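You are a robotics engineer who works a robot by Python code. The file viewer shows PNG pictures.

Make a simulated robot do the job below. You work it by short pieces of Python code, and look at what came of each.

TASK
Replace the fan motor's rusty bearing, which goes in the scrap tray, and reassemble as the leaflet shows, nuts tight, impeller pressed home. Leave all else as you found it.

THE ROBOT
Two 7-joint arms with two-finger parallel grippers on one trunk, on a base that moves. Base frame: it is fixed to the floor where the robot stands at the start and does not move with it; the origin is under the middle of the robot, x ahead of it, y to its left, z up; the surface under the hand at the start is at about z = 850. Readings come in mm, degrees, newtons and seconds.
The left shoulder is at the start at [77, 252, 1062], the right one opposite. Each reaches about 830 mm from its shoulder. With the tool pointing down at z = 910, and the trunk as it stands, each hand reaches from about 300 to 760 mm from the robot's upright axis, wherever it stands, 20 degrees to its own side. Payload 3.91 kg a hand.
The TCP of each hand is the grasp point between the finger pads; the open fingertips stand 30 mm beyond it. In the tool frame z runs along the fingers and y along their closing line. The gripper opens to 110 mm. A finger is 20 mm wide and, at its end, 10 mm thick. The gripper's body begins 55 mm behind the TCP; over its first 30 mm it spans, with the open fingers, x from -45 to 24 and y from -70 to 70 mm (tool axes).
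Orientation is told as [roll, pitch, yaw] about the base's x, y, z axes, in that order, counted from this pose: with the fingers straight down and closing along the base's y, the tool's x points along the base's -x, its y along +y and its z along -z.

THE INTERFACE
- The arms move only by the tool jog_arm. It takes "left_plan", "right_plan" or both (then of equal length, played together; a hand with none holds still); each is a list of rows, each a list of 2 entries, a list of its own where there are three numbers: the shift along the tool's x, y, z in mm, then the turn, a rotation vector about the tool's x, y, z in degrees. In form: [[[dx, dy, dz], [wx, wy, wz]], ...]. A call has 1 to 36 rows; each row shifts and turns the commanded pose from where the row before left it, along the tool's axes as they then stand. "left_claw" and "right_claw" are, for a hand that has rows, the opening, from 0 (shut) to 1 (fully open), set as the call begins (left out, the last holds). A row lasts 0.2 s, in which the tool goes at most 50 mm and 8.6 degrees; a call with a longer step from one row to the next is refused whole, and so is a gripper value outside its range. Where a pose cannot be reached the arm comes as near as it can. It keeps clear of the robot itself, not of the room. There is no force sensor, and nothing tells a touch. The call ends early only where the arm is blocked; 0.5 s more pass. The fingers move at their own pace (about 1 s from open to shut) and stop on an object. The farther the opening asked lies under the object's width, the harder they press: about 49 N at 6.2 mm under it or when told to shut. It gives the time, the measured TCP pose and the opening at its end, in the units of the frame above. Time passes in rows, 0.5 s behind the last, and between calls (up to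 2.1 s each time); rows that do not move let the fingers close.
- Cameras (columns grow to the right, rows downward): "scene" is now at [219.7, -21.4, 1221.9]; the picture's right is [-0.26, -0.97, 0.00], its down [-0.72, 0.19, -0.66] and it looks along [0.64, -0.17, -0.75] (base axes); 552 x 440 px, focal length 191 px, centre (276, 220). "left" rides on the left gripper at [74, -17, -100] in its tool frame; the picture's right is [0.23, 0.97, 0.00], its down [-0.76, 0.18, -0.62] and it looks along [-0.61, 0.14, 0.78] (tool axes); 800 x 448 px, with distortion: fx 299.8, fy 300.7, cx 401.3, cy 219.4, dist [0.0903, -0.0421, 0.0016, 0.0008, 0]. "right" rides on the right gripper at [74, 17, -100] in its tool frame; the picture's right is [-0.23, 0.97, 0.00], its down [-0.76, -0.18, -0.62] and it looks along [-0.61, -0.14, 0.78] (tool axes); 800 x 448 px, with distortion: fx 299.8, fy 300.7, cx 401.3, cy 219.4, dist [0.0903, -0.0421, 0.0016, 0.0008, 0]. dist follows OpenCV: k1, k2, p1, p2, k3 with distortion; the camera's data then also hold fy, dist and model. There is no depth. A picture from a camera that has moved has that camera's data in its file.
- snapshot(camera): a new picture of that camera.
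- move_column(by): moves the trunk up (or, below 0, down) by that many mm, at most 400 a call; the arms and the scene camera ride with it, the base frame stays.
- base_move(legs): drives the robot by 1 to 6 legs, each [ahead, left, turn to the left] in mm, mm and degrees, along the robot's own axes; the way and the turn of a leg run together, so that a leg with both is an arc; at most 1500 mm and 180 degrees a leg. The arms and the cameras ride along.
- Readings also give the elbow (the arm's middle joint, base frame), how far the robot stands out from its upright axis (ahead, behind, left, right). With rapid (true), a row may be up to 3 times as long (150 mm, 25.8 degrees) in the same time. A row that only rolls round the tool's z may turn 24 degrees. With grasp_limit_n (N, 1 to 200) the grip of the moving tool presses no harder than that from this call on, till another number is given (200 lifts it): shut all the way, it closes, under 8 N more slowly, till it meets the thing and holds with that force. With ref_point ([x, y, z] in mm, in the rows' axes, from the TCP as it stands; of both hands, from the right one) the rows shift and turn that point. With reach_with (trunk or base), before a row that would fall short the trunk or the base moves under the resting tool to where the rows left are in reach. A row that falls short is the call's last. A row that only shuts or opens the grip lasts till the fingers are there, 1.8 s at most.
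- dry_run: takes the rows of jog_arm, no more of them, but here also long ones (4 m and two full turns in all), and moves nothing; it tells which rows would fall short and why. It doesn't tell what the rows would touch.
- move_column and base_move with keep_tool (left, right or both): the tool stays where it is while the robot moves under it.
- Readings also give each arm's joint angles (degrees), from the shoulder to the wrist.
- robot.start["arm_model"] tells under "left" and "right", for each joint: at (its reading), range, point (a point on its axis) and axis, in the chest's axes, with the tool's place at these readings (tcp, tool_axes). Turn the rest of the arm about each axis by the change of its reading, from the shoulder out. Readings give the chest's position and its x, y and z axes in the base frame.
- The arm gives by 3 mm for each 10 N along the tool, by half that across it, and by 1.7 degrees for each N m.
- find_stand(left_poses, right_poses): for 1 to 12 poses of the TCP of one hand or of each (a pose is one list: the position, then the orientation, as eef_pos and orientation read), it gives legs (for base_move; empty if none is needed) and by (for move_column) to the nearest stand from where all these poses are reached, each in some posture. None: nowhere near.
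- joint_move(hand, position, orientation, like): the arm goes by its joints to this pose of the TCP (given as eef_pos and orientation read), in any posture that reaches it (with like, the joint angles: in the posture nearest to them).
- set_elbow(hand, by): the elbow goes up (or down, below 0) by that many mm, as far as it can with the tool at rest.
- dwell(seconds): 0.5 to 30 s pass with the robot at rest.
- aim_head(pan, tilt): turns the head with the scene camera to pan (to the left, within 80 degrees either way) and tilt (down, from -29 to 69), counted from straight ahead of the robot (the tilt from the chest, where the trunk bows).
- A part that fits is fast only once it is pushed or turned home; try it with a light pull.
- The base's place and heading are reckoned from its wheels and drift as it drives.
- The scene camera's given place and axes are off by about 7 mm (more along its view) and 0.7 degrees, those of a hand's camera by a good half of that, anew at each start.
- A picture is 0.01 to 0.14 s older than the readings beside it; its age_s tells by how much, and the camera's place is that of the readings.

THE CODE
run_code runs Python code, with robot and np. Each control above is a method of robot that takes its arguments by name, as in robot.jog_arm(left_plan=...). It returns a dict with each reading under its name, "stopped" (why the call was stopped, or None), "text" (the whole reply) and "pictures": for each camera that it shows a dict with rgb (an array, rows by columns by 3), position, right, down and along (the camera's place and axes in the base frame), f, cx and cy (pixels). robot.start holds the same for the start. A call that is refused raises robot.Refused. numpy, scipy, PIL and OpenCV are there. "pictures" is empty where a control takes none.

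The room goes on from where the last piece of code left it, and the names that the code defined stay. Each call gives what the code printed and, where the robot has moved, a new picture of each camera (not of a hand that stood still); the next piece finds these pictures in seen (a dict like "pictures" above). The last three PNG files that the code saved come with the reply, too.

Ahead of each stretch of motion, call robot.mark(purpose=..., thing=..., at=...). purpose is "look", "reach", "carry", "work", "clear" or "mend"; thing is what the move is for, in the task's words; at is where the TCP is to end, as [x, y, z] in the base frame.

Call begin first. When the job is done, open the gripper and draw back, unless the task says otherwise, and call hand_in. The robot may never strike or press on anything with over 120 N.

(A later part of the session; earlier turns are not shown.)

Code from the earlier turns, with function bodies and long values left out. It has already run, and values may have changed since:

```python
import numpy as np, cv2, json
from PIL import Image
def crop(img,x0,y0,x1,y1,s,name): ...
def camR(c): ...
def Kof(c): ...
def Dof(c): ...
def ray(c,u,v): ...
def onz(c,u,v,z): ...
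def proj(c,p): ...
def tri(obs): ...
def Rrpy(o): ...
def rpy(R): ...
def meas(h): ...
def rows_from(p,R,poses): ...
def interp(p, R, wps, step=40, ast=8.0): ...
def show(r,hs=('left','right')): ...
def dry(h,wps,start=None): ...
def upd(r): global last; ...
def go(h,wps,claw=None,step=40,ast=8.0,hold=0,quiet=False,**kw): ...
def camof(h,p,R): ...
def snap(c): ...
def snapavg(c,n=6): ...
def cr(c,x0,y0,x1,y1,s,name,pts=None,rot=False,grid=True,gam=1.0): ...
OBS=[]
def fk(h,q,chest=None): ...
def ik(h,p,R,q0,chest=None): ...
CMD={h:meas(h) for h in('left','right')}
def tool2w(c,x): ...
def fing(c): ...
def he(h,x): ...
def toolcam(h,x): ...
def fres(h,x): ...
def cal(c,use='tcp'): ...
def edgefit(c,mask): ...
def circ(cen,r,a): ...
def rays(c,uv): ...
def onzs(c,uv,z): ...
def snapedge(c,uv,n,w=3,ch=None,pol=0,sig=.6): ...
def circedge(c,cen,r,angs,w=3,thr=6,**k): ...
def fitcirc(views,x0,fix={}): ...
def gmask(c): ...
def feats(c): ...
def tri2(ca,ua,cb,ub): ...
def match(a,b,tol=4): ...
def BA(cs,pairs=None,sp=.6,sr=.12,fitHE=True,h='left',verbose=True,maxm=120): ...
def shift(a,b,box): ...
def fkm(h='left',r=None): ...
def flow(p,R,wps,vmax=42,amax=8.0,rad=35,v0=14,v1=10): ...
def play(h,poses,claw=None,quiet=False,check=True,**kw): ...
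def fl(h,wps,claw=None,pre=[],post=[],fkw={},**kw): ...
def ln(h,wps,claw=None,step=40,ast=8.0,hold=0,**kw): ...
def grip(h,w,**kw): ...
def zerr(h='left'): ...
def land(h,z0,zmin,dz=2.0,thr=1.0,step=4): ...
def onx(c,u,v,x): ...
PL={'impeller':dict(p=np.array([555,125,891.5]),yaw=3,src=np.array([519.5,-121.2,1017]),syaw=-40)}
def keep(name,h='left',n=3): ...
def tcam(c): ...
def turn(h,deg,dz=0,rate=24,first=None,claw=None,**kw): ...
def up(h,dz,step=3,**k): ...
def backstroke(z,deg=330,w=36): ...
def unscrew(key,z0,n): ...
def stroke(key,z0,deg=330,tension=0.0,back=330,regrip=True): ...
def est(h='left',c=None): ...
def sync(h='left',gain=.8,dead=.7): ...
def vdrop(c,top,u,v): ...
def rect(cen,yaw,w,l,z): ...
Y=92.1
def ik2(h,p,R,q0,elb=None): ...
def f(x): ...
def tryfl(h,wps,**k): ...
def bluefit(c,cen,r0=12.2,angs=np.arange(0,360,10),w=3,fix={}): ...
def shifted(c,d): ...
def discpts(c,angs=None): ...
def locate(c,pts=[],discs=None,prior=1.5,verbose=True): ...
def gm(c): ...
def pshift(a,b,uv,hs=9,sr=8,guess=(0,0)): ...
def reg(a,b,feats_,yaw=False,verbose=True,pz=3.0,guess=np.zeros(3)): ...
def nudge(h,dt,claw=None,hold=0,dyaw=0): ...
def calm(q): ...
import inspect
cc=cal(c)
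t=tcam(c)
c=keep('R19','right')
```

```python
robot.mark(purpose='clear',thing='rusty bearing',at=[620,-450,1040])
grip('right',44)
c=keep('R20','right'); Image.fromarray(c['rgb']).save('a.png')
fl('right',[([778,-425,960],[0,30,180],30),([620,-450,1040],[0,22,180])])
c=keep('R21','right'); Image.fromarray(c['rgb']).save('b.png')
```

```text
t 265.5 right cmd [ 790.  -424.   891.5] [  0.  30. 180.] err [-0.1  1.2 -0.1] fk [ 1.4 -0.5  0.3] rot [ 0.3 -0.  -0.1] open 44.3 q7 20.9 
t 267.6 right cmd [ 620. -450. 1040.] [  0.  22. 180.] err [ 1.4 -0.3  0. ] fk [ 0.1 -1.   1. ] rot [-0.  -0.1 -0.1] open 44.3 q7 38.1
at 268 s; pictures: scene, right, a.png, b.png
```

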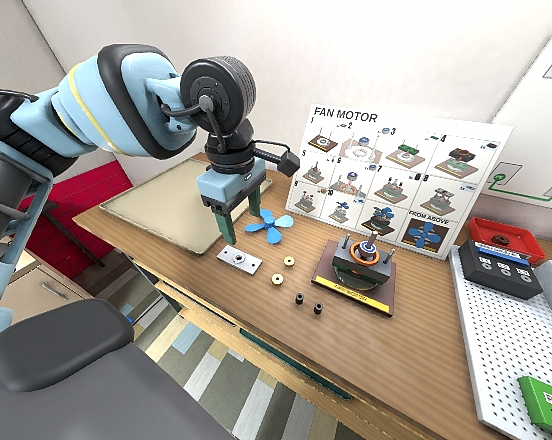

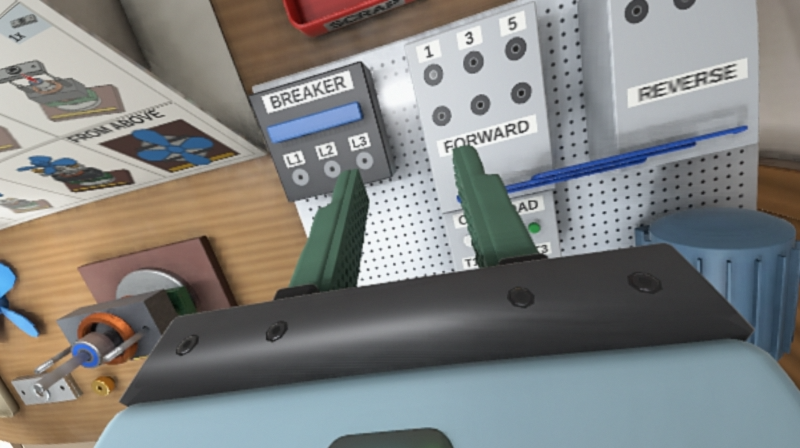

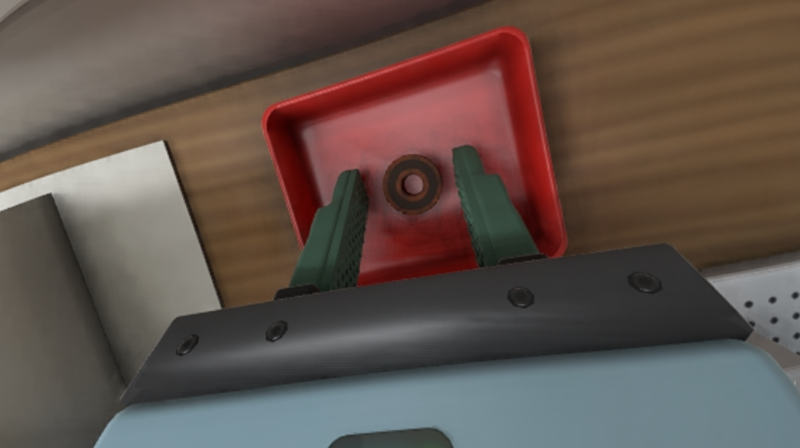

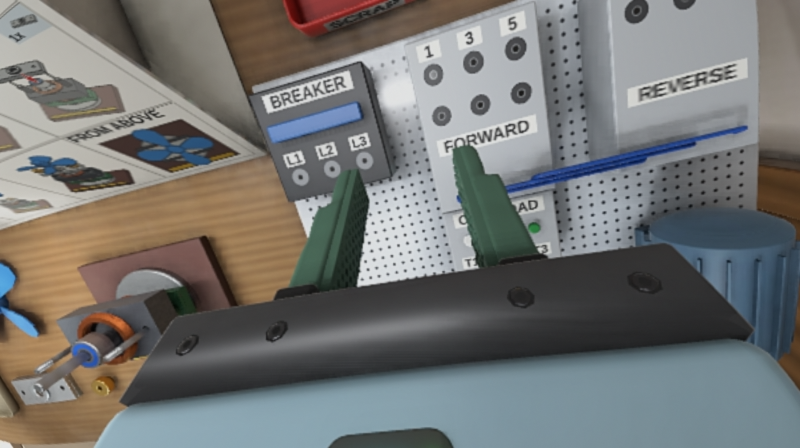

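```python
def O(n): return [o for o in OBS if o['name']==n][-1]
def sheet(names,box=(300,90,500,260),s=2,name='a.png',cols=4,gam=1.0):
    ims=[]
    for n in names:
        o=O(n) if isinstance(n,str) else n
        im=cr(o,*box,s,None,gam=gam); cv2.putText(im,o['name'],(40,im.shape[0]-8),0,.6,(255,255,255),2); ims.append(im)
    while len(ims)%cols: ims.append(np.zeros_like(ims[0]))
    Image.fromarray(np.vstack([np.hstack(ims[i:i+cols]) for i in range(0,len(ims),cols)])).save(name)
for n in ['L49','L50','L51','L52','L53','L54','L55','L56','L57','L58','L59','L60']:
    o=O(n);print(n,o['cmd'][0].round(1),rpy(o['cmd'][1]).round(1),o['meas'][0],o['open'])
sheet(['L50','L51','L52','L53','L54','L56','L57','L58','L59','L60'],cols=5,box=(320,80,480,260))
print(PL); print(meas('left'),CMD['left'])
```

```text
L49 [517.1 -81.7 998. ] [ 0.   0.  92.1] [518.4 -79.9 999.1] 33.5
L50 [517.1 -81.7 960. ] [ 0.   0.  92.1] [519.1 -79.  962.4] 29.5
L51 [517.1 -81.7 960. ] [ 0.   0.  92.1] [519.5 -80.6 962.1] 13.9
L52 [ 517.1  -81.7 1010. ] [ 0.   0.  92.1] [ 517.7  -79.3 1011.2] 13.9
L53 [399.4 -40.  887.2] [ 0.   0.  92.1] [400.9 -38.9 889. ] 13.9
L54 [399.4 -40.  888.3] [ 0.   0.  92.1] [400.9 -38.9 889. ] 29.6
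L55 [ 520.7 -160.7  998.6] [ 0.   0.  92.1] [ 522.6 -159.   999.3] 29.6
L56 [ 519.8 -161.7  960. ] [ 0.   0.  92.1] [ 521.8 -160.1  961.5] 29.6
L57 [ 519.8 -161.7  960. ] [ 0.   0.  92.1] [ 521.8 -161.3  962.1] 13.9
L58 [ 519.8 -161.7 1010. ] [ 0.   0.  92.1] [ 520.6 -160.2 1011.6] 13.8
L59 [400.  -78.  887.5] [ 0.   0.  92.1] [402.3 -76.5 889. ] 13.8
L60 [400.  -78.  888.7] [ 0.   0.  92.1] [400.4 -76.4 889.5] 29.5
{'impeller': {'p': array([555. , 125. , 891.5]), 'yaw': 3, 'src': array([ 519.5, -121.2, 1017. ]), 'syaw': -40}, 'nutL': {'p': array([470. ,  20. , 881.3]), 'yaw': 130, 'src': array([517.1, -81.7, 989. ])}, 'nutR': {'p': array([415.8,  20. , 883.8]), 'yaw': 130, 'src': array([ 520.2, -161.6,  990.5])}, 'bracket': {'p': array([417.7, 125. , 879.5]), 'yaw': 92.1, 'src': array([ 518.8, -121.7,  971.5])}, 'spL': {'p': array([399.41, -40.  , 888.27]), 'yaw': 92.1, 'src': array([517.1, -81.7, 960. ])}, 'spR': {'p': array([400.  , -78.  , 888.68]), 'yaw': 92.1, 'src': array([ 519.8, -161.7,  960. ])}, 'stator': {'p': array([ 393.42, -165.66,  892.8 ]), 'yaw': 92.1, 'src': array([ 518.5, -121.4,  933.5])}, 'green': {'p': array([563.93,  10.9 , 883.5 ]), 'yaw': 2.1, 'src': array([ 517.6, -121.3,  911. ])}, 'rusty': {'p': array([ 440.74, -255.71,  884.78]), 'yaw': 92.1, 'src': array([ 518.7, -121.6,  908. ])}}
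(array([ 425.8,  103. , 1001.8]), array([[ 0.05, -1.  ,  0.  ],
       [-1.  , -0.05, -0.  ],
       [ 0.  , -0.  , -1.  ]])) (array([ 425.,  100., 1000.]), array([[ 0.04, -1.  ,  0.  ],
       [-1.  , -0.04, -0.  ],
       [ 0.  ,  0.  , -1.  ]]))
at 268 s; pictures: a.png
```

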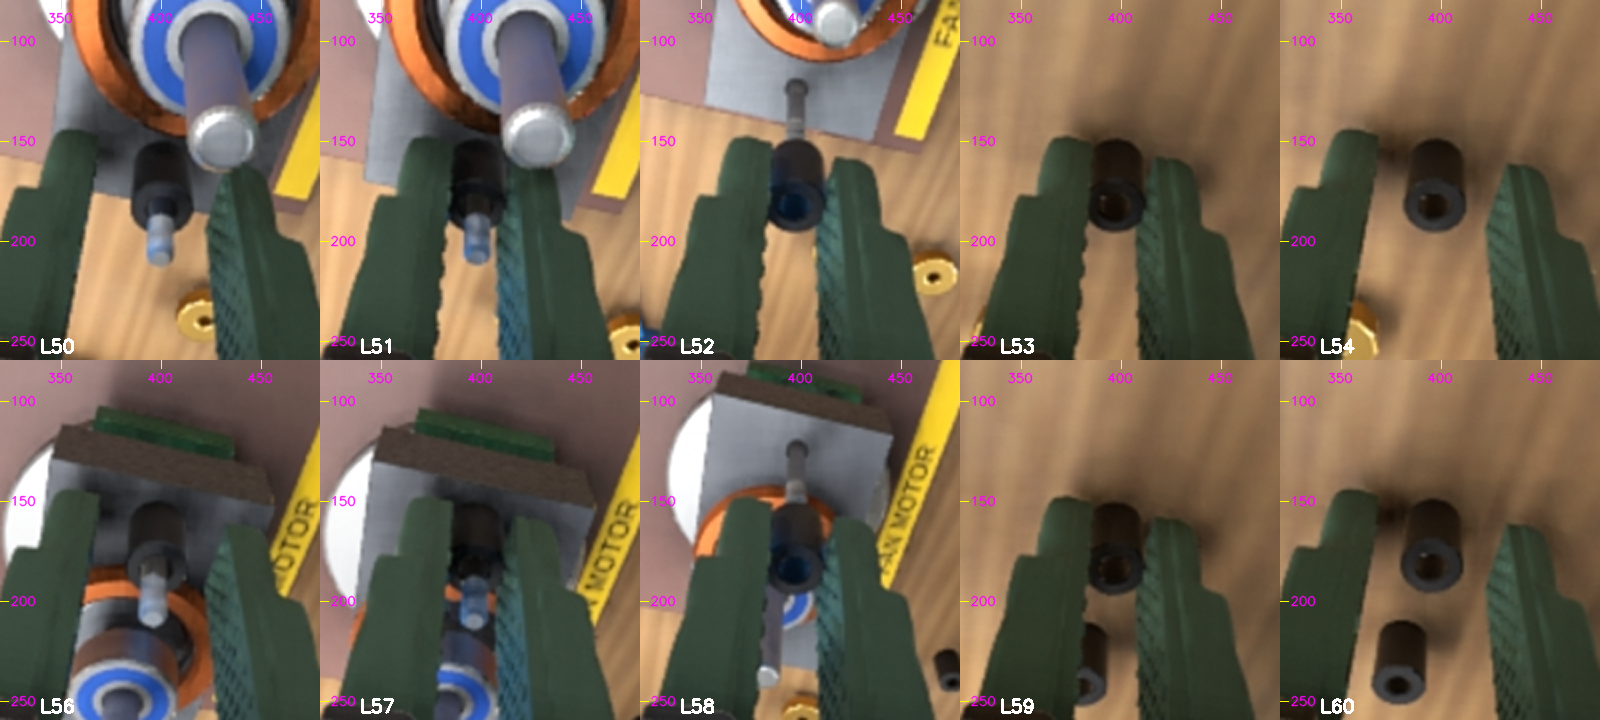

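```python
robot.mark(purpose='reach',thing='first spacer',at=[399.4,-40,888.3])
sync('left')
fl('left',[([399.4,-40,950],[0,0,Y],30),([399.4,-40,908],[0,0,Y])],claw=30)
c=keep('L100'); 
print(onz(cal(O('L54')),397.3,181,871.7))
cr(c,320,80,480,260,5,'a.png',pts=proj(cal(c),onz(cal(O('L54')),397.3,181,871.7)))
```

```text
sync [-0.7  0.9  0.3] -> [0.  0.7 0. ]
t 269.4 left cmd [399.4 -40.  908. ] [ 0.   0.  92.1] err [1.4 0.5 0.5] fk [ 0.5 -0.7  0.4] rot [-0.1 -0.1  0.5] open 29.9 q7 3.2 
[399.95 -42.86 871.7 ]
at 269 s; pictures: scene, left, a.png
```

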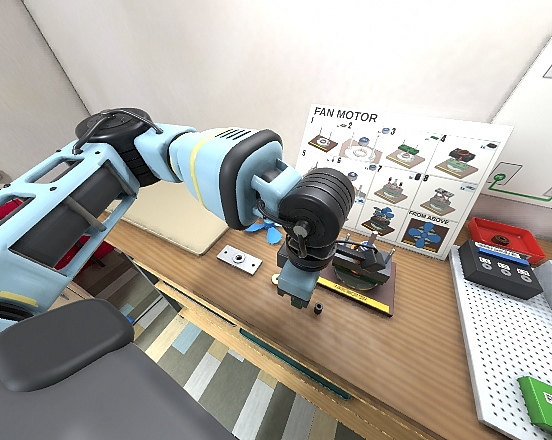

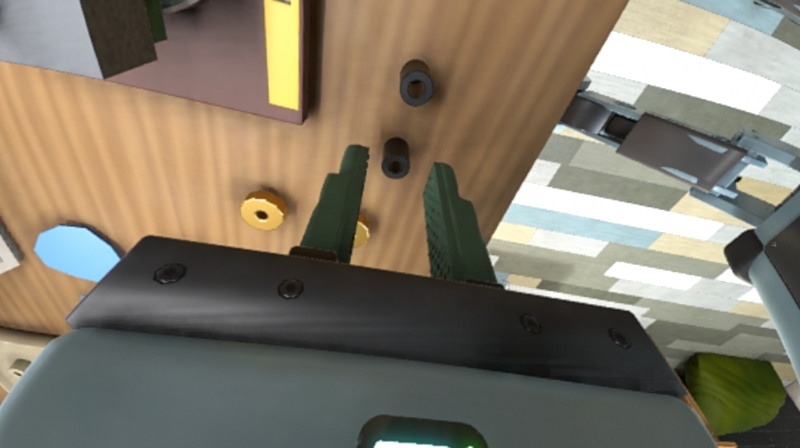

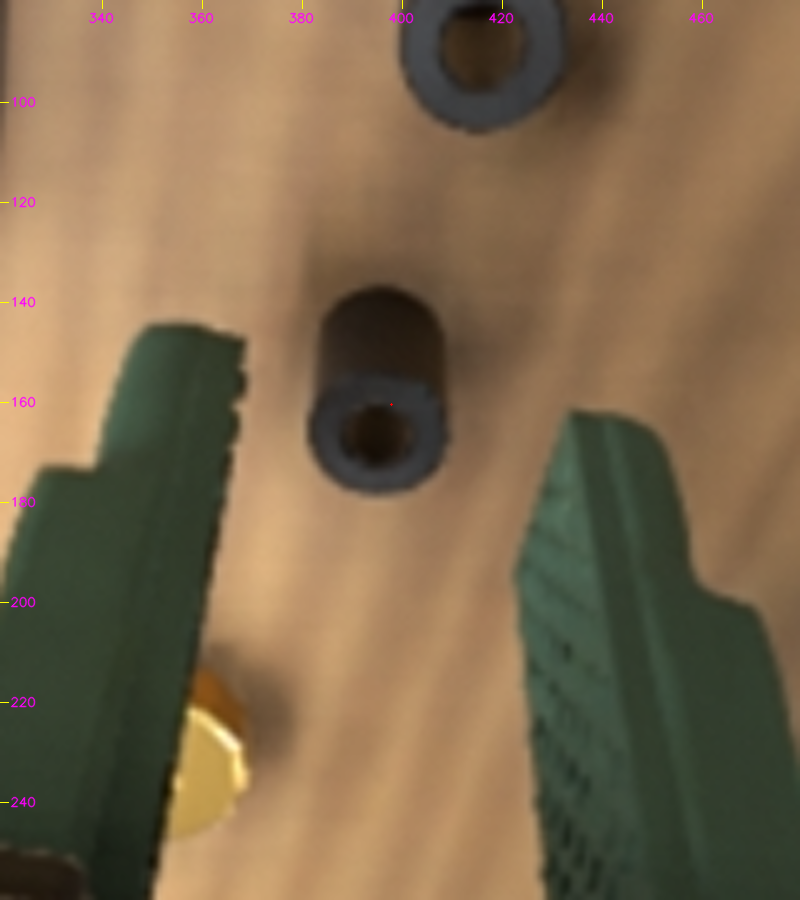

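```python
print(onz(cal(c),395.3,166.3,871.7), onz(cal(c),415.5,89.5,871.7))
print(onz(cal(O('L60')),396,182,871.7), onz(cal(O('L60')),379.5,241.5,871.7))
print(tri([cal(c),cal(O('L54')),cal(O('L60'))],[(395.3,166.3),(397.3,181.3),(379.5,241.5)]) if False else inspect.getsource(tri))
t=tcam(c);print(proj(t,[[0,0,z] for z in (0,10,17,20,37,40)]))
sheet(['L51','L53','L54','L60'],box=(365,140,430,260),s=6,name='a.png',gam=.7)
```

```text
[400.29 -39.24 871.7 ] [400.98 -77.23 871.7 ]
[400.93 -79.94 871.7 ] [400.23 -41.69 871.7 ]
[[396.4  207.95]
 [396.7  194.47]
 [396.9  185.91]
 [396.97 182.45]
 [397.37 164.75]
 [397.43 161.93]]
at 269 s; pictures: a.png
```

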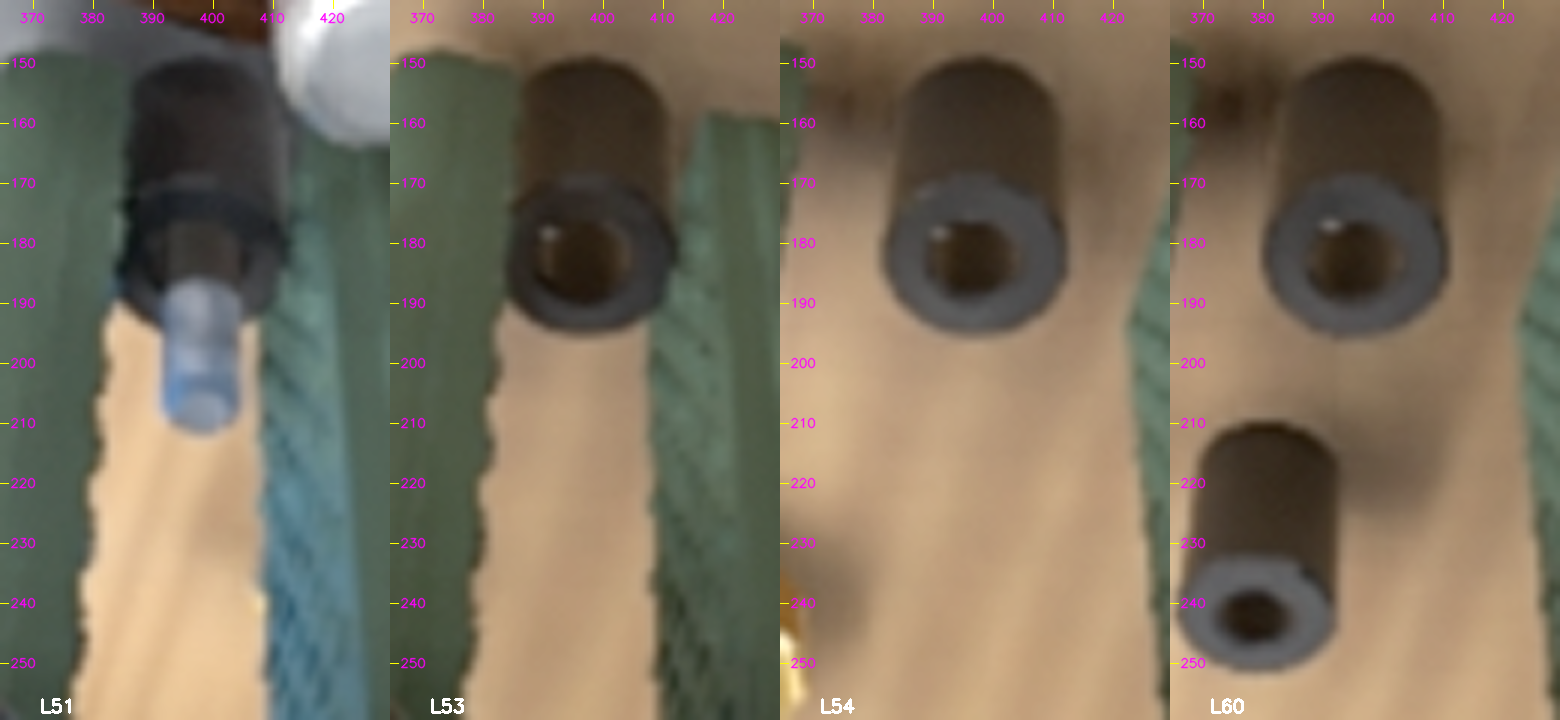

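```python
ln('left',[([399.6,-37.3,888.3],[0,0,Y])],step=10,check=False)
c=keep('L101')
d=reg(O('L54'),c,[(397,182,20,17),(397,155,38,12)])
sheet(['L54',c],box=(350,130,450,240),s=6,cols=2)
```

```text
t 270.3 left cmd [399.6 -37.3 888.3] [ 0.   0.  92.1] err [0.2 0.1 0.9] fk [ 1.1 -0.3  1.4] rot [-0.1 -0.1  0.5] open 29.9 q7 3.2 
L54 -> L101 shift [ 1.19 -0.26 -0.04  0.  ] res px [0. 0.] q [0.95 0.98]
at 270 s; pictures: scene, left, a.png
```

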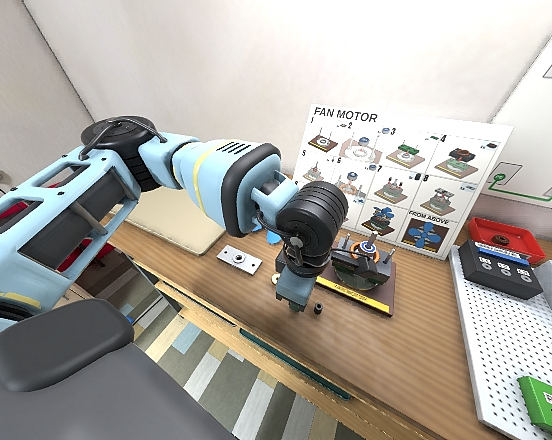

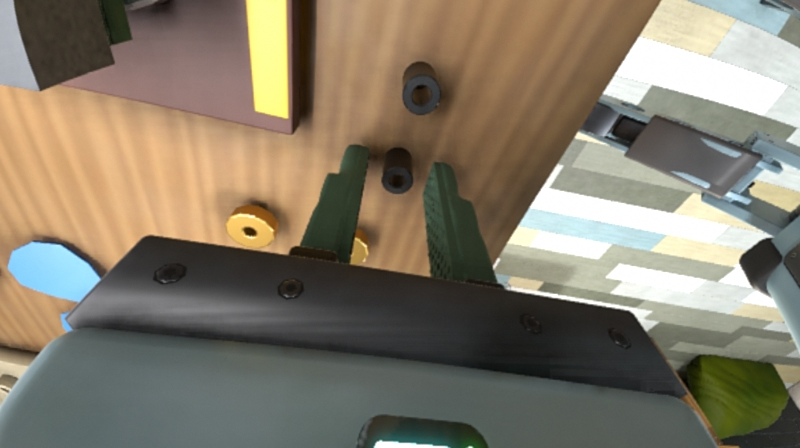

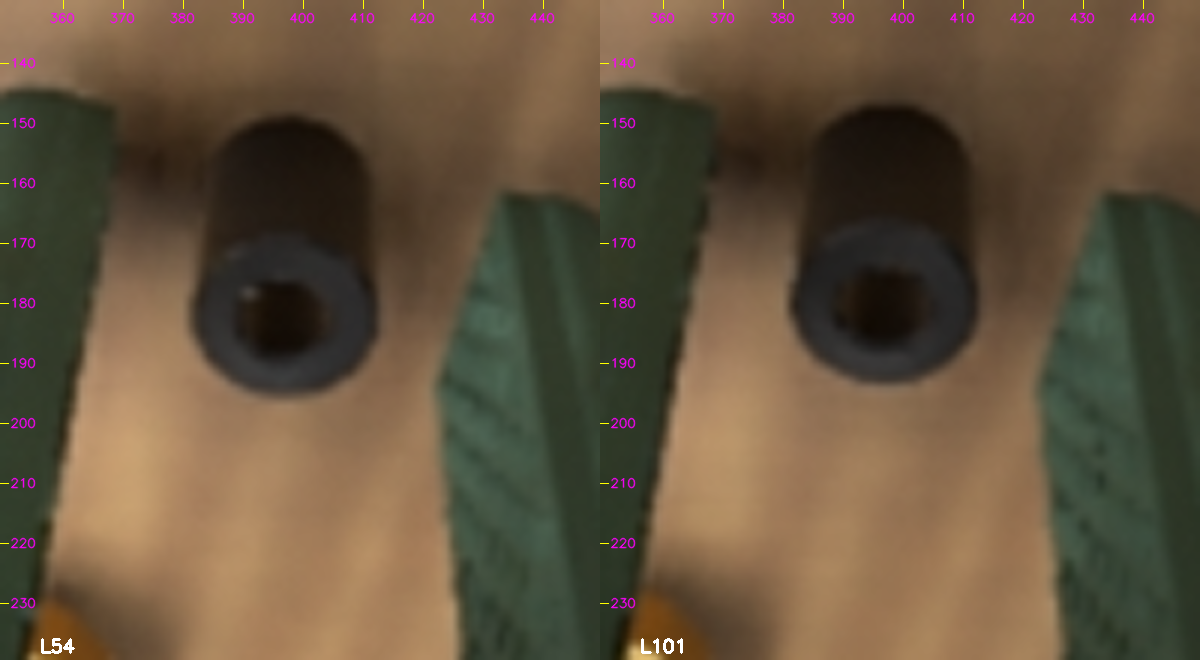

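```python
grip('left',0)
c=keep('L102')
d=reg(O('L52'),c,[(397,182,20,11)])
robot.mark(purpose='carry',thing='first spacer',at=[517.1,-79,960])
fl('left',[([402,-38,1016],[0,0,Y],55),([517.3,-79.2,1010],[0,0,Y])])
c=keep('L103')
sheet(['L52',c],box=(340,80,460,220),s=6,cols=2)
```

```text
t 270.8 left cmd [399.6 -37.3 888.3] [ 0.   0.  92.1] err [0.1 0.2 0.9] fk [ 0.6 -0.3  1.3] rot [-0.1 -0.1  0.5] open 13.8 q7 3.2 
L52 -> L102 shift [ 1.1  -0.05 -0.    0.  ] res px [0.] q [0.86]
t 272.9 left cmd [ 517.3  -79.2 1010. ] [ 0.   0.  92.1] err [ 0.5  1.7 -0.8] fk [ 1.3  2.8 -0.3] rot [-0.1 -0.1  0.5] open 13.8 q7 -17.1
at 273 s; pictures: scene, left, a.png
```

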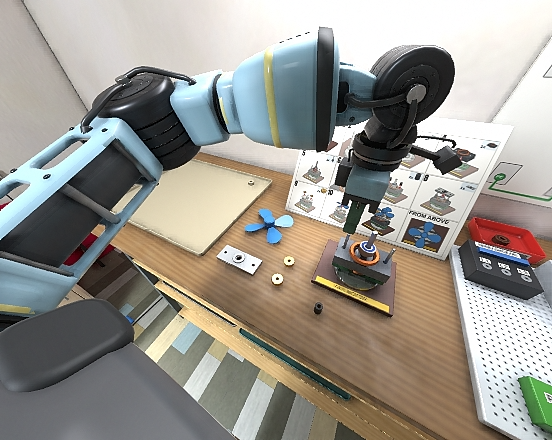

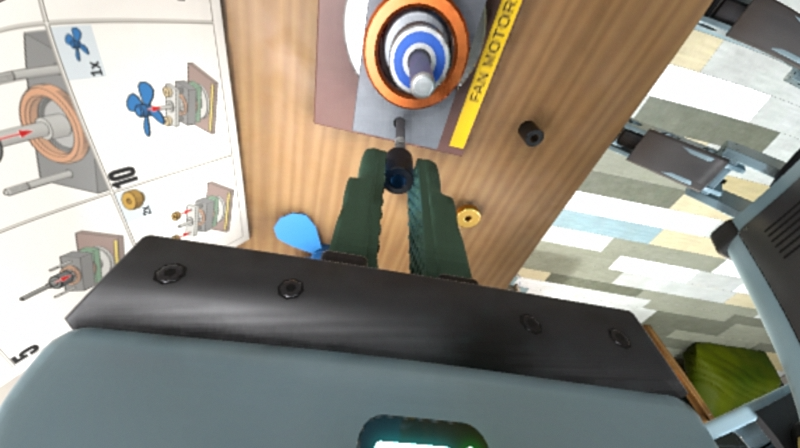

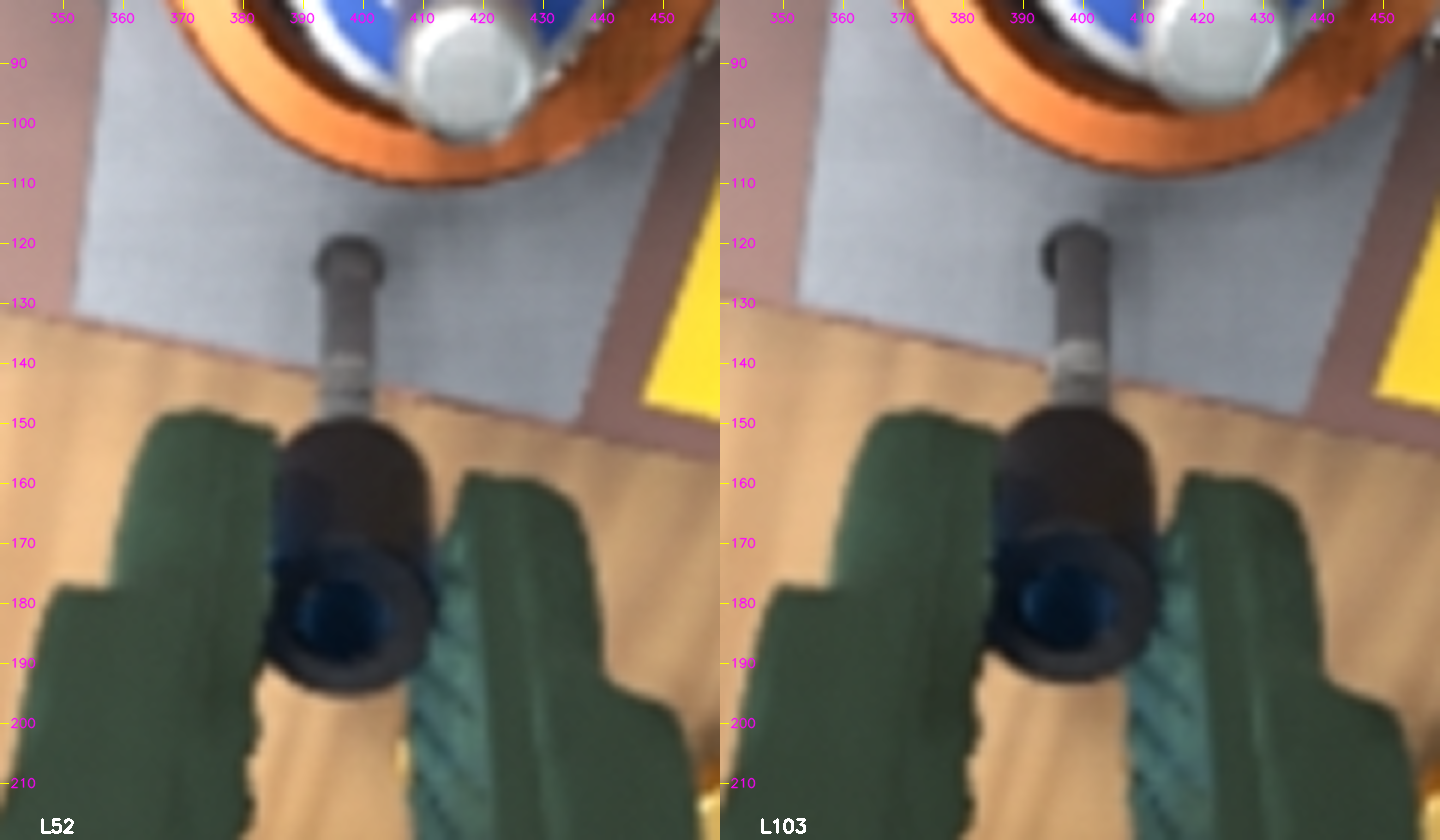

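```python
a=O('L52')
cr(a,280,0,560,200,4,'a.png'); cr(c,280,0,560,200,4,'b.png')
F=[(314,124,153,7),(447,146,153,6),(460,153,153,6),(480,70,153,10),(495,30,153,10),(397.5,139,66,5),(345,25,140,8)]
d=reg(a,c,F,yaw=True,guess=np.array([1,1,0.]))
```

```text
L52 -> L103 shift [ 2.59  0.91 -2.06  0.14] res px [0.3 0.2 0.1 0.1 0.1 0.1 0.3] q [0.97 1.   0.99 0.96 0.95 0.79 0.99]
at 273 s; pictures: a.png, b.png
```

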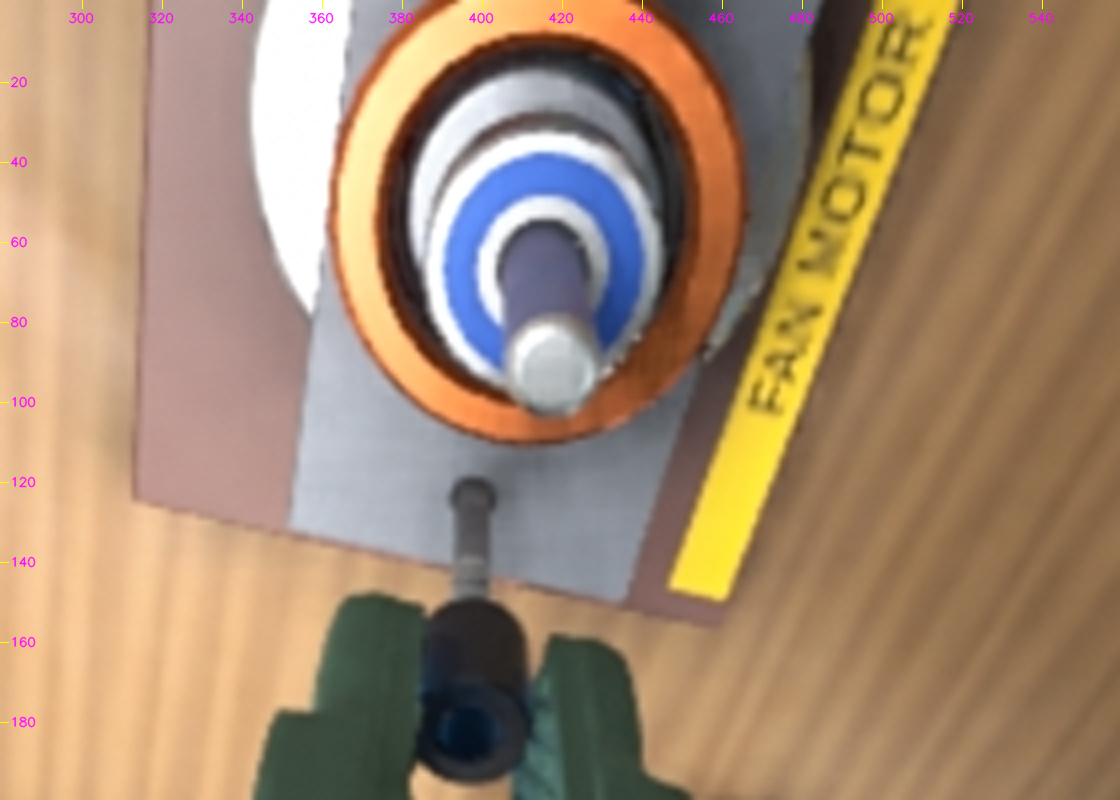

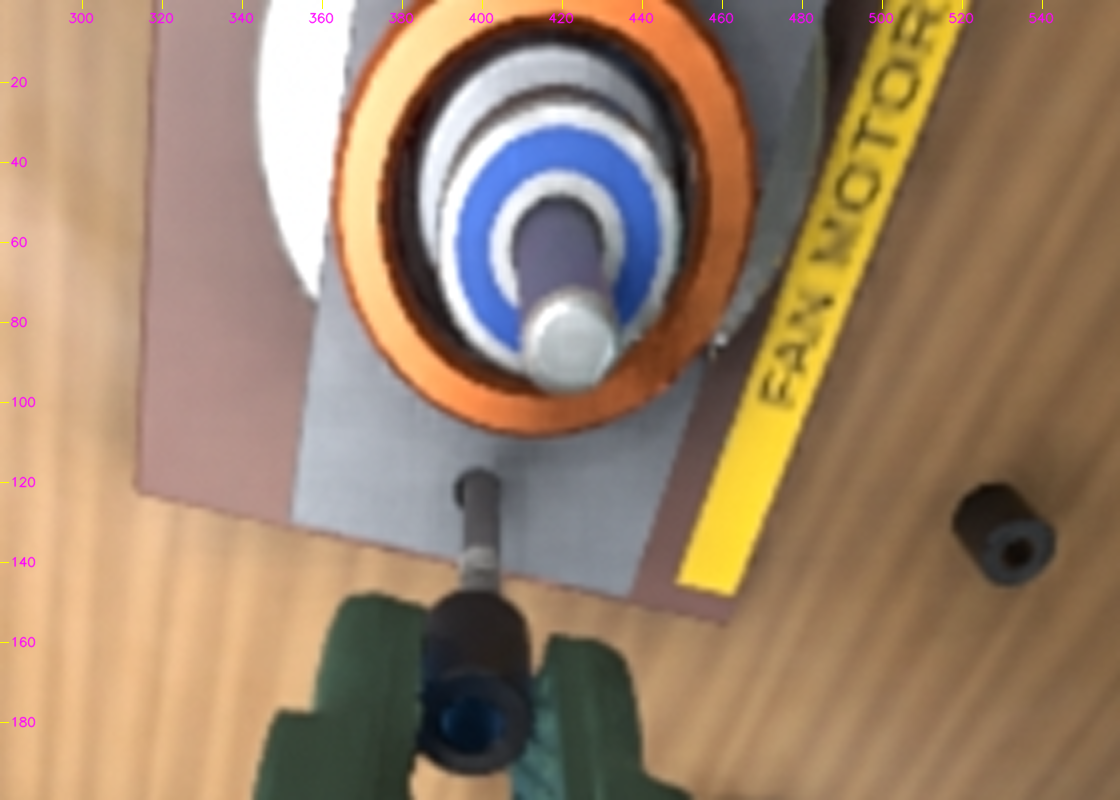

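```python
t=tcam(c)
for z in (89.5,90.5,91.5): print(onz(t,397.8,124.3,z))
print('L51 stud top',onz(t,398,208,0),'spacer top L52',onz(t,397,182,20),'spacer bottom edge L52',onz(t,398,149.3,40),'now',onz(t,398.3,147.2,40))
print(onz(cal(O('L52')),397.8,124.3,919.8), proj(cal(O('L52')),[[517.1,-81.7,919.8],[517.1,-81.7,945]]))
print(zerr('left'), est('left'))
```

```text
[ 0.3  -0.37 89.5 ]
[-0.08 -0.29 90.5 ]
[-0.47 -0.21 91.5 ]
L51 stud top [0.13 0.66 0.  ] spacer top L52 [ 0.24 -0.04 20.  ] spacer bottom edge L52 [ 6.95 -1.24 40.  ] now [ 8.09 -1.34 40.  ]
[517.41 -81.72 919.8 ] [[398.26 124.46]
 [397.89 141.25]]
-0.4475695297066977 [ 516.38  -78.33 1008.28]
at 273 s; pictures: none, as the robot has not moved
```

```python
nudge('left',[1.3,0.7,4])
c=keep('L104')
d=reg(a,c,F,yaw=True,guess=np.array([1.2,0.2,-6.]))
sheet(['L52',c],box=(360,100,440,200),s=8,cols=2)
```

```text
t 273.4 left cmd [ 516.6  -80.5 1006. ] [ 0.   0.  92.1] err [2.6 1.9 0.1] fk [2.4 2.8 0. ] rot [ 0.  -0.1  0.5] open 13.8 q7 -16.8 
L52 -> L104 shift [ 0.98  0.82 -5.88  0.19] res px [0.1 0.1 0.1 0.  0.  1.9 0. ] q [0.97 0.99 0.99 0.95 0.94 0.72 1.  ]
at 273 s; pictures: scene, left, a.png
```

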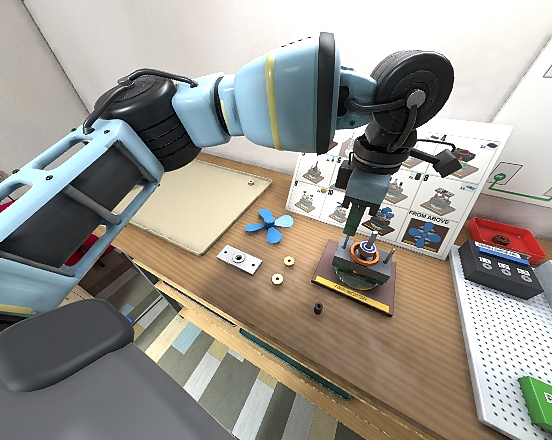

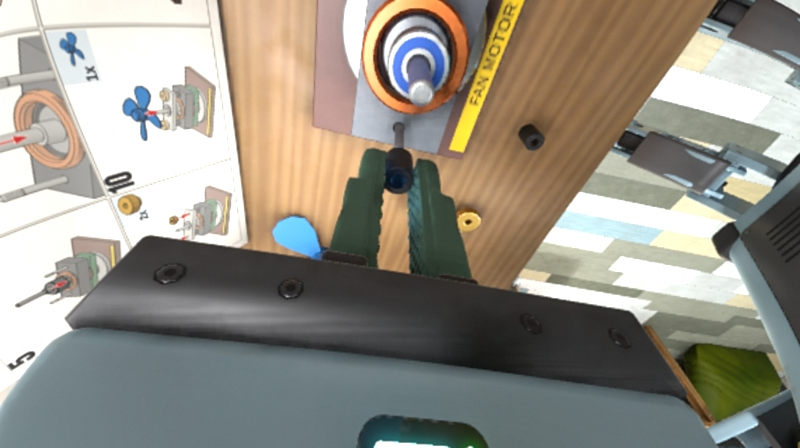

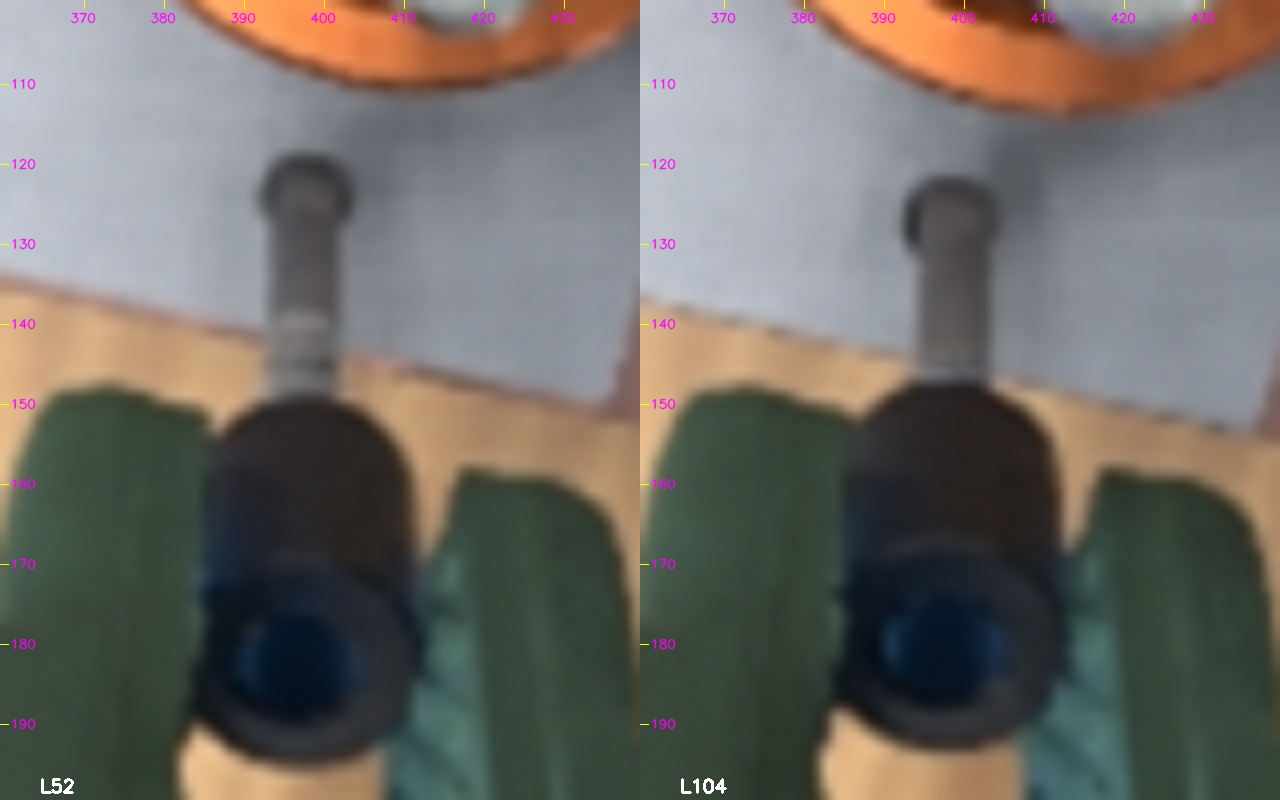

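```python
p,R=CMD['left'];q=p+R@np.array([-0.2,0.5,0])
ln('left',[([q[0],q[1],1003],[0,0,Y],3),([q[0],q[1],995],[0,0,Y],3)],check=False)
c=keep('L105')
d=reg(a,c,F[:5]+F[6:],yaw=True,guess=np.array([1.2,0.2,-17.]))
sheet(['L52',c],box=(360,100,440,200),s=8,cols=2)
```

```text
t 274.8 left cmd [516.1 -80.3 995. ] [ 0.   0.  92.1] err [0.8 1.8 0.1] fk [1.6 2.7 0.8] rot [-0.1 -0.1  0.5] open 13.8 q7 -16.4 
L52 -> L105 shift [  1.38  -0.34 -16.08   0.32] res px [0.3 0.2 0.1 0.2 0.4 2.2] q [0.96 0.99 0.99 0.93 0.89 0.99]
at 275 s; pictures: scene, left, a.png
```

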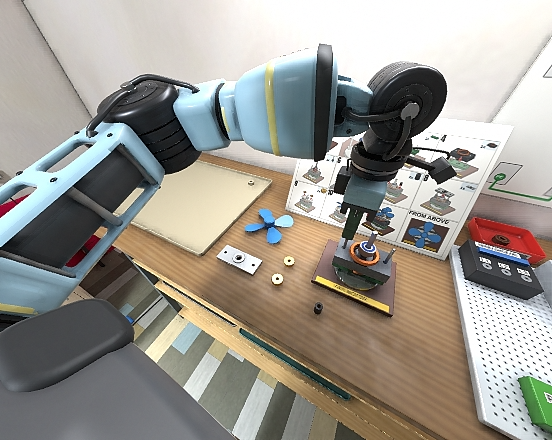

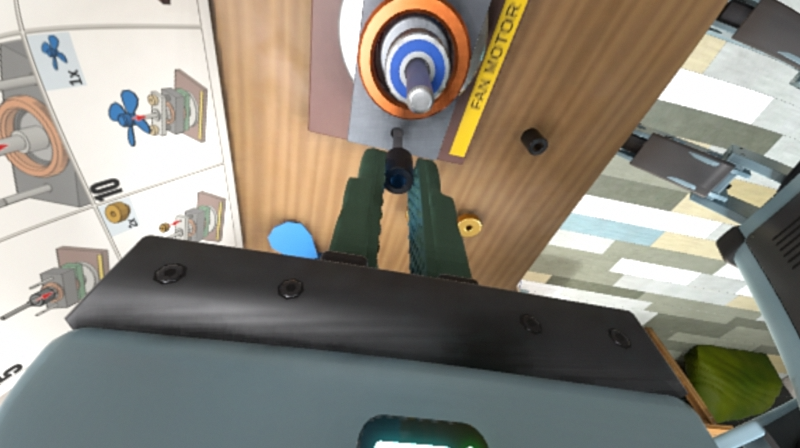

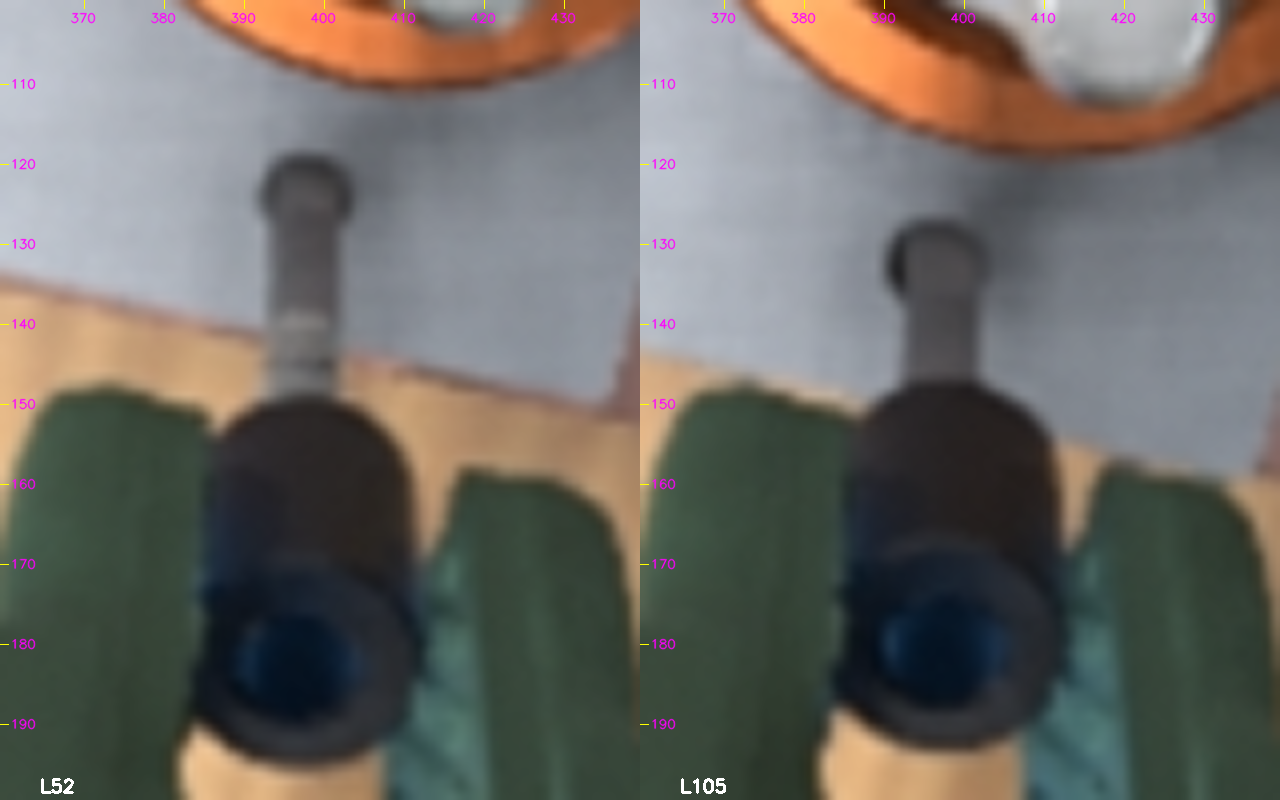

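```python
ln('left',[([q[0]+.2,q[1],966],[0,0,Y],8),([q[0]+.2,q[1],960.5],[0,0,Y],3)],check=False)
c=keep('L106')
sheet(['L51',c],box=(340,80,470,230),s=5,cols=2)
```

```text
t 276.2 left cmd [516.3 -80.3 960.5] [ 0.   0.  92.1] err [1.  1.8 0.6] fk [1.7 0.4 1.6] rot [-0.1 -0.1  0.5] open 13.8 q7 -15.8
at 276 s; pictures: scene, left, a.png
```

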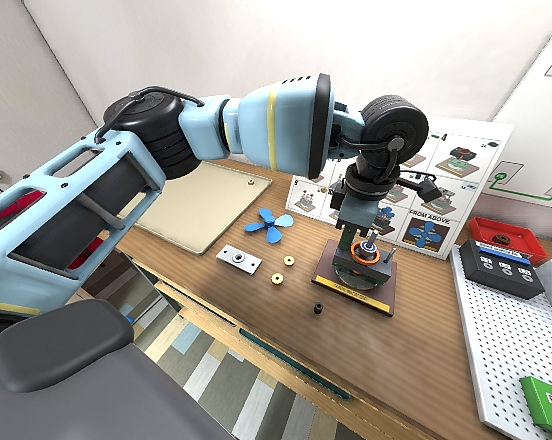

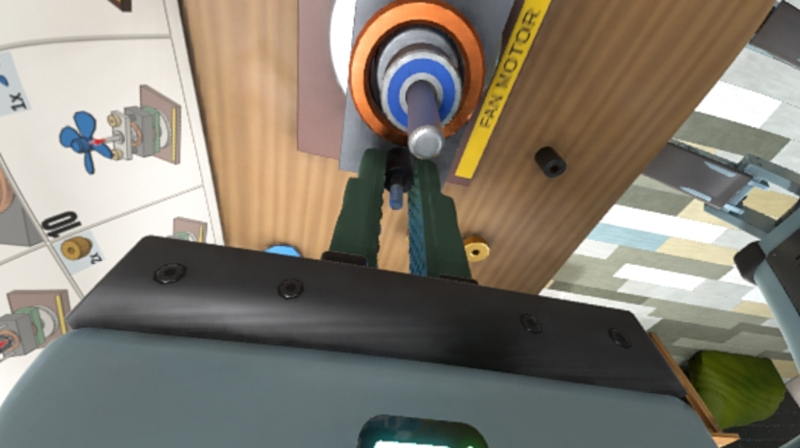

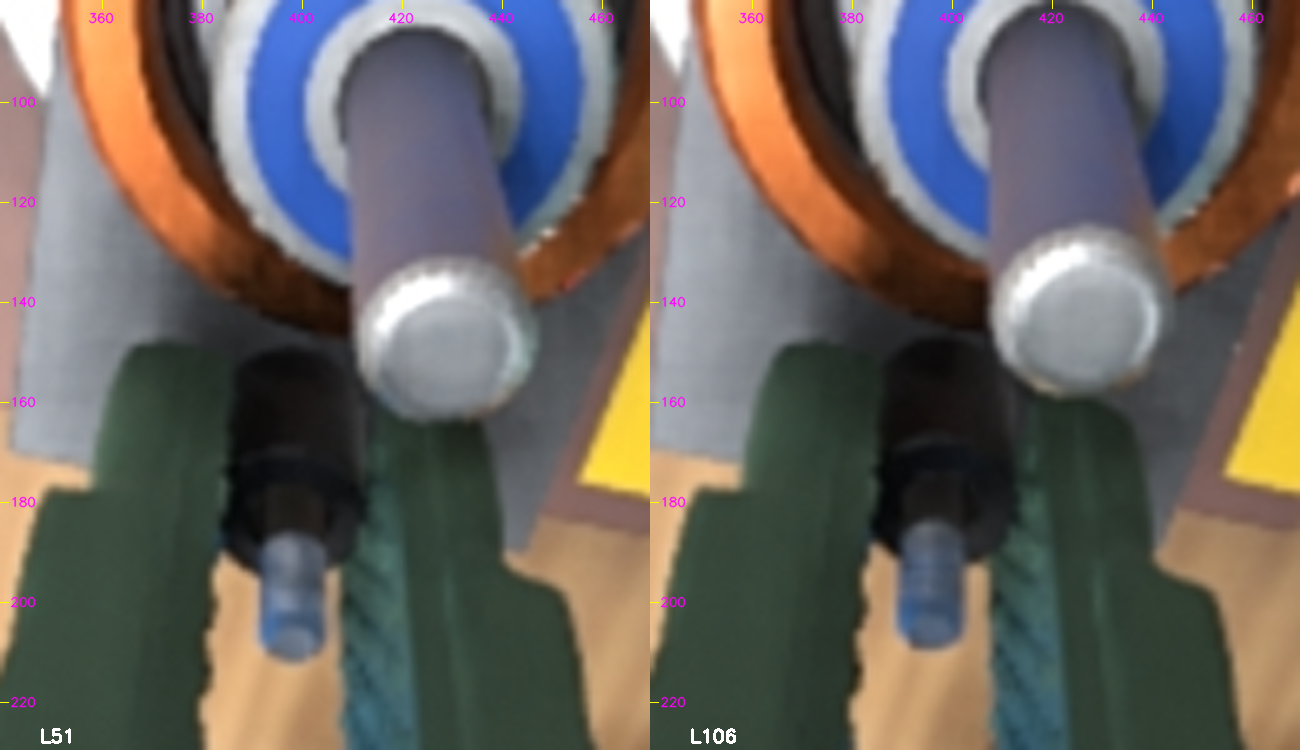

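```python
robot.mark(purpose='clear',thing='first spacer',at=[516.3,-80.3,1005])
grip('left',30)
keep('L107')
robot.mark(purpose='reach',thing='second spacer',at=[400.2,-76.5,888.7])
fl('left',[([516.3,-80.3,1012],[0,0,Y],18),([400.2,-76.5,1000],[0,0,Y],55),([400.2,-76.5,908],[0,0,Y])])
c=keep('L108')
cr(c,340,110,460,220,7,'a.png',pts=proj(tcam(c),[0,0,39.3]))
```

```text
t 276.8 left cmd [516.3 -80.3 960.5] [ 0.   0.  92.1] err [1.  1.8 0.6] fk [1.7 0.4 1.6] rot [-0.1 -0.1  0.5] open 29.6 q7 -15.8 
t 278.8 left cmd [400.2 -76.5 908. ] [ 0.   0.  92.1] err [1.9 0.4 1. ] fk [1.  1.1 1.9] rot [-0.1 -0.1  0.5] open 29.6 q7 5.6
at 279 s; pictures: scene, left, a.png
```

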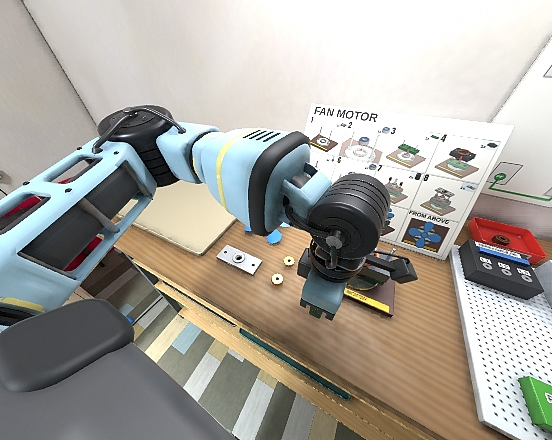

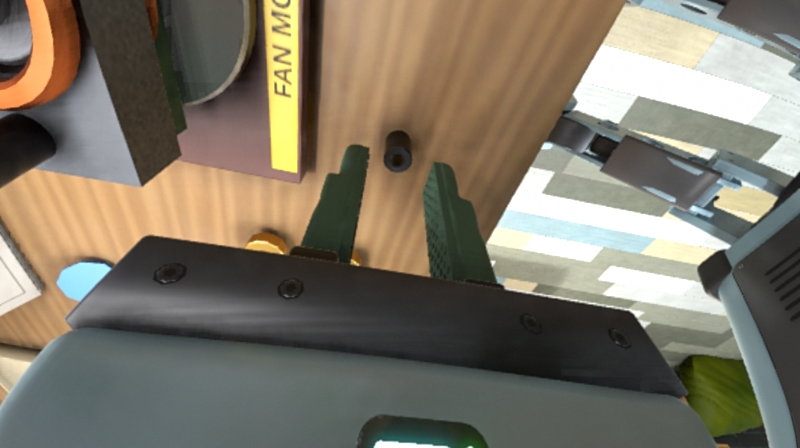

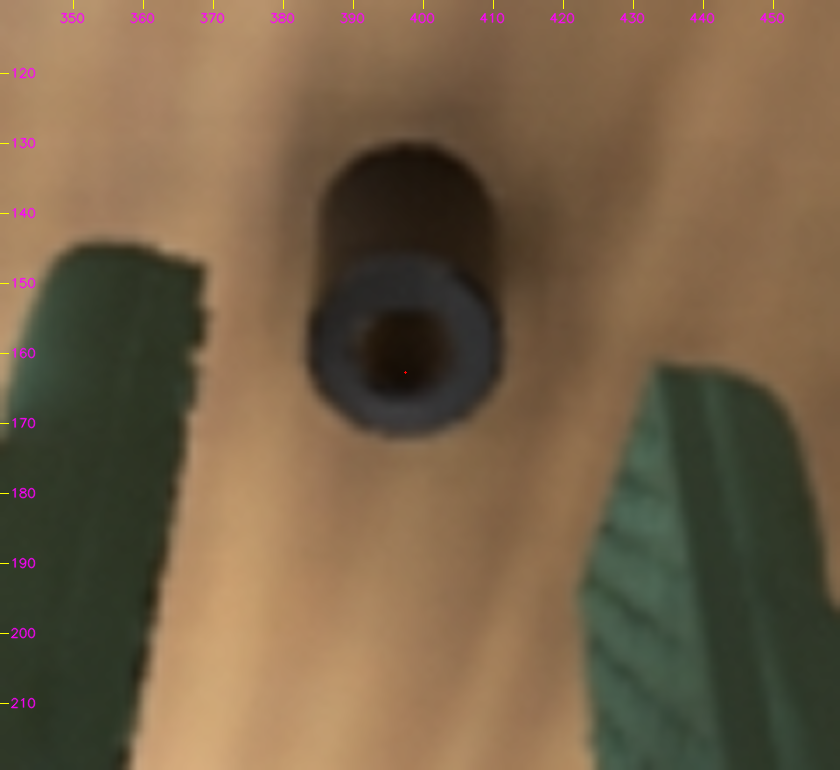

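```python
e=onz(tcam(c),397.6,159.6,40);print(e)
nudge('left',[e[0]*.9,e[1],20]) if False else None
p,R=CMD['left'];q=p+R@np.array([e[0]*.9,e[1],0])
ln('left',[([q[0],q[1],888.3],[0,0,Y])],step=10,check=False)
grip('left',0)
c=keep('L109')
dh=reg(O('L58'),c,[(397,182,20,11)])
sheet(['L59',c],box=(350,130,450,240),s=6,cols=2)
cr(O('L58'),280,0,560,220,4,'b.png')
```

```text
[ 1.32 -0.2  40.  ]
t 279.7 left cmd [400.4 -77.7 888.3] [ 0.   0.  92.1] err [ 1.6  2.2 -0.7] fk [-0.1  2.3  0.4] rot [-0.1 -0.1  0.5] open 29.6 q7 6.0 
t 280.2 left cmd [400.4 -77.7 888.3] [ 0.   0.  92.1] err [ 1.5  2.1 -0.8] fk [-0.1  2.2  0.5] rot [-0.1 -0.1  0.5] open 13.8 q7 6.0 
L58 -> L109 shift [ 1.21 -0.07 -0.    0.  ] res px [0.] q [0.69]
at 280 s; pictures: scene, left, a.png, b.png
```

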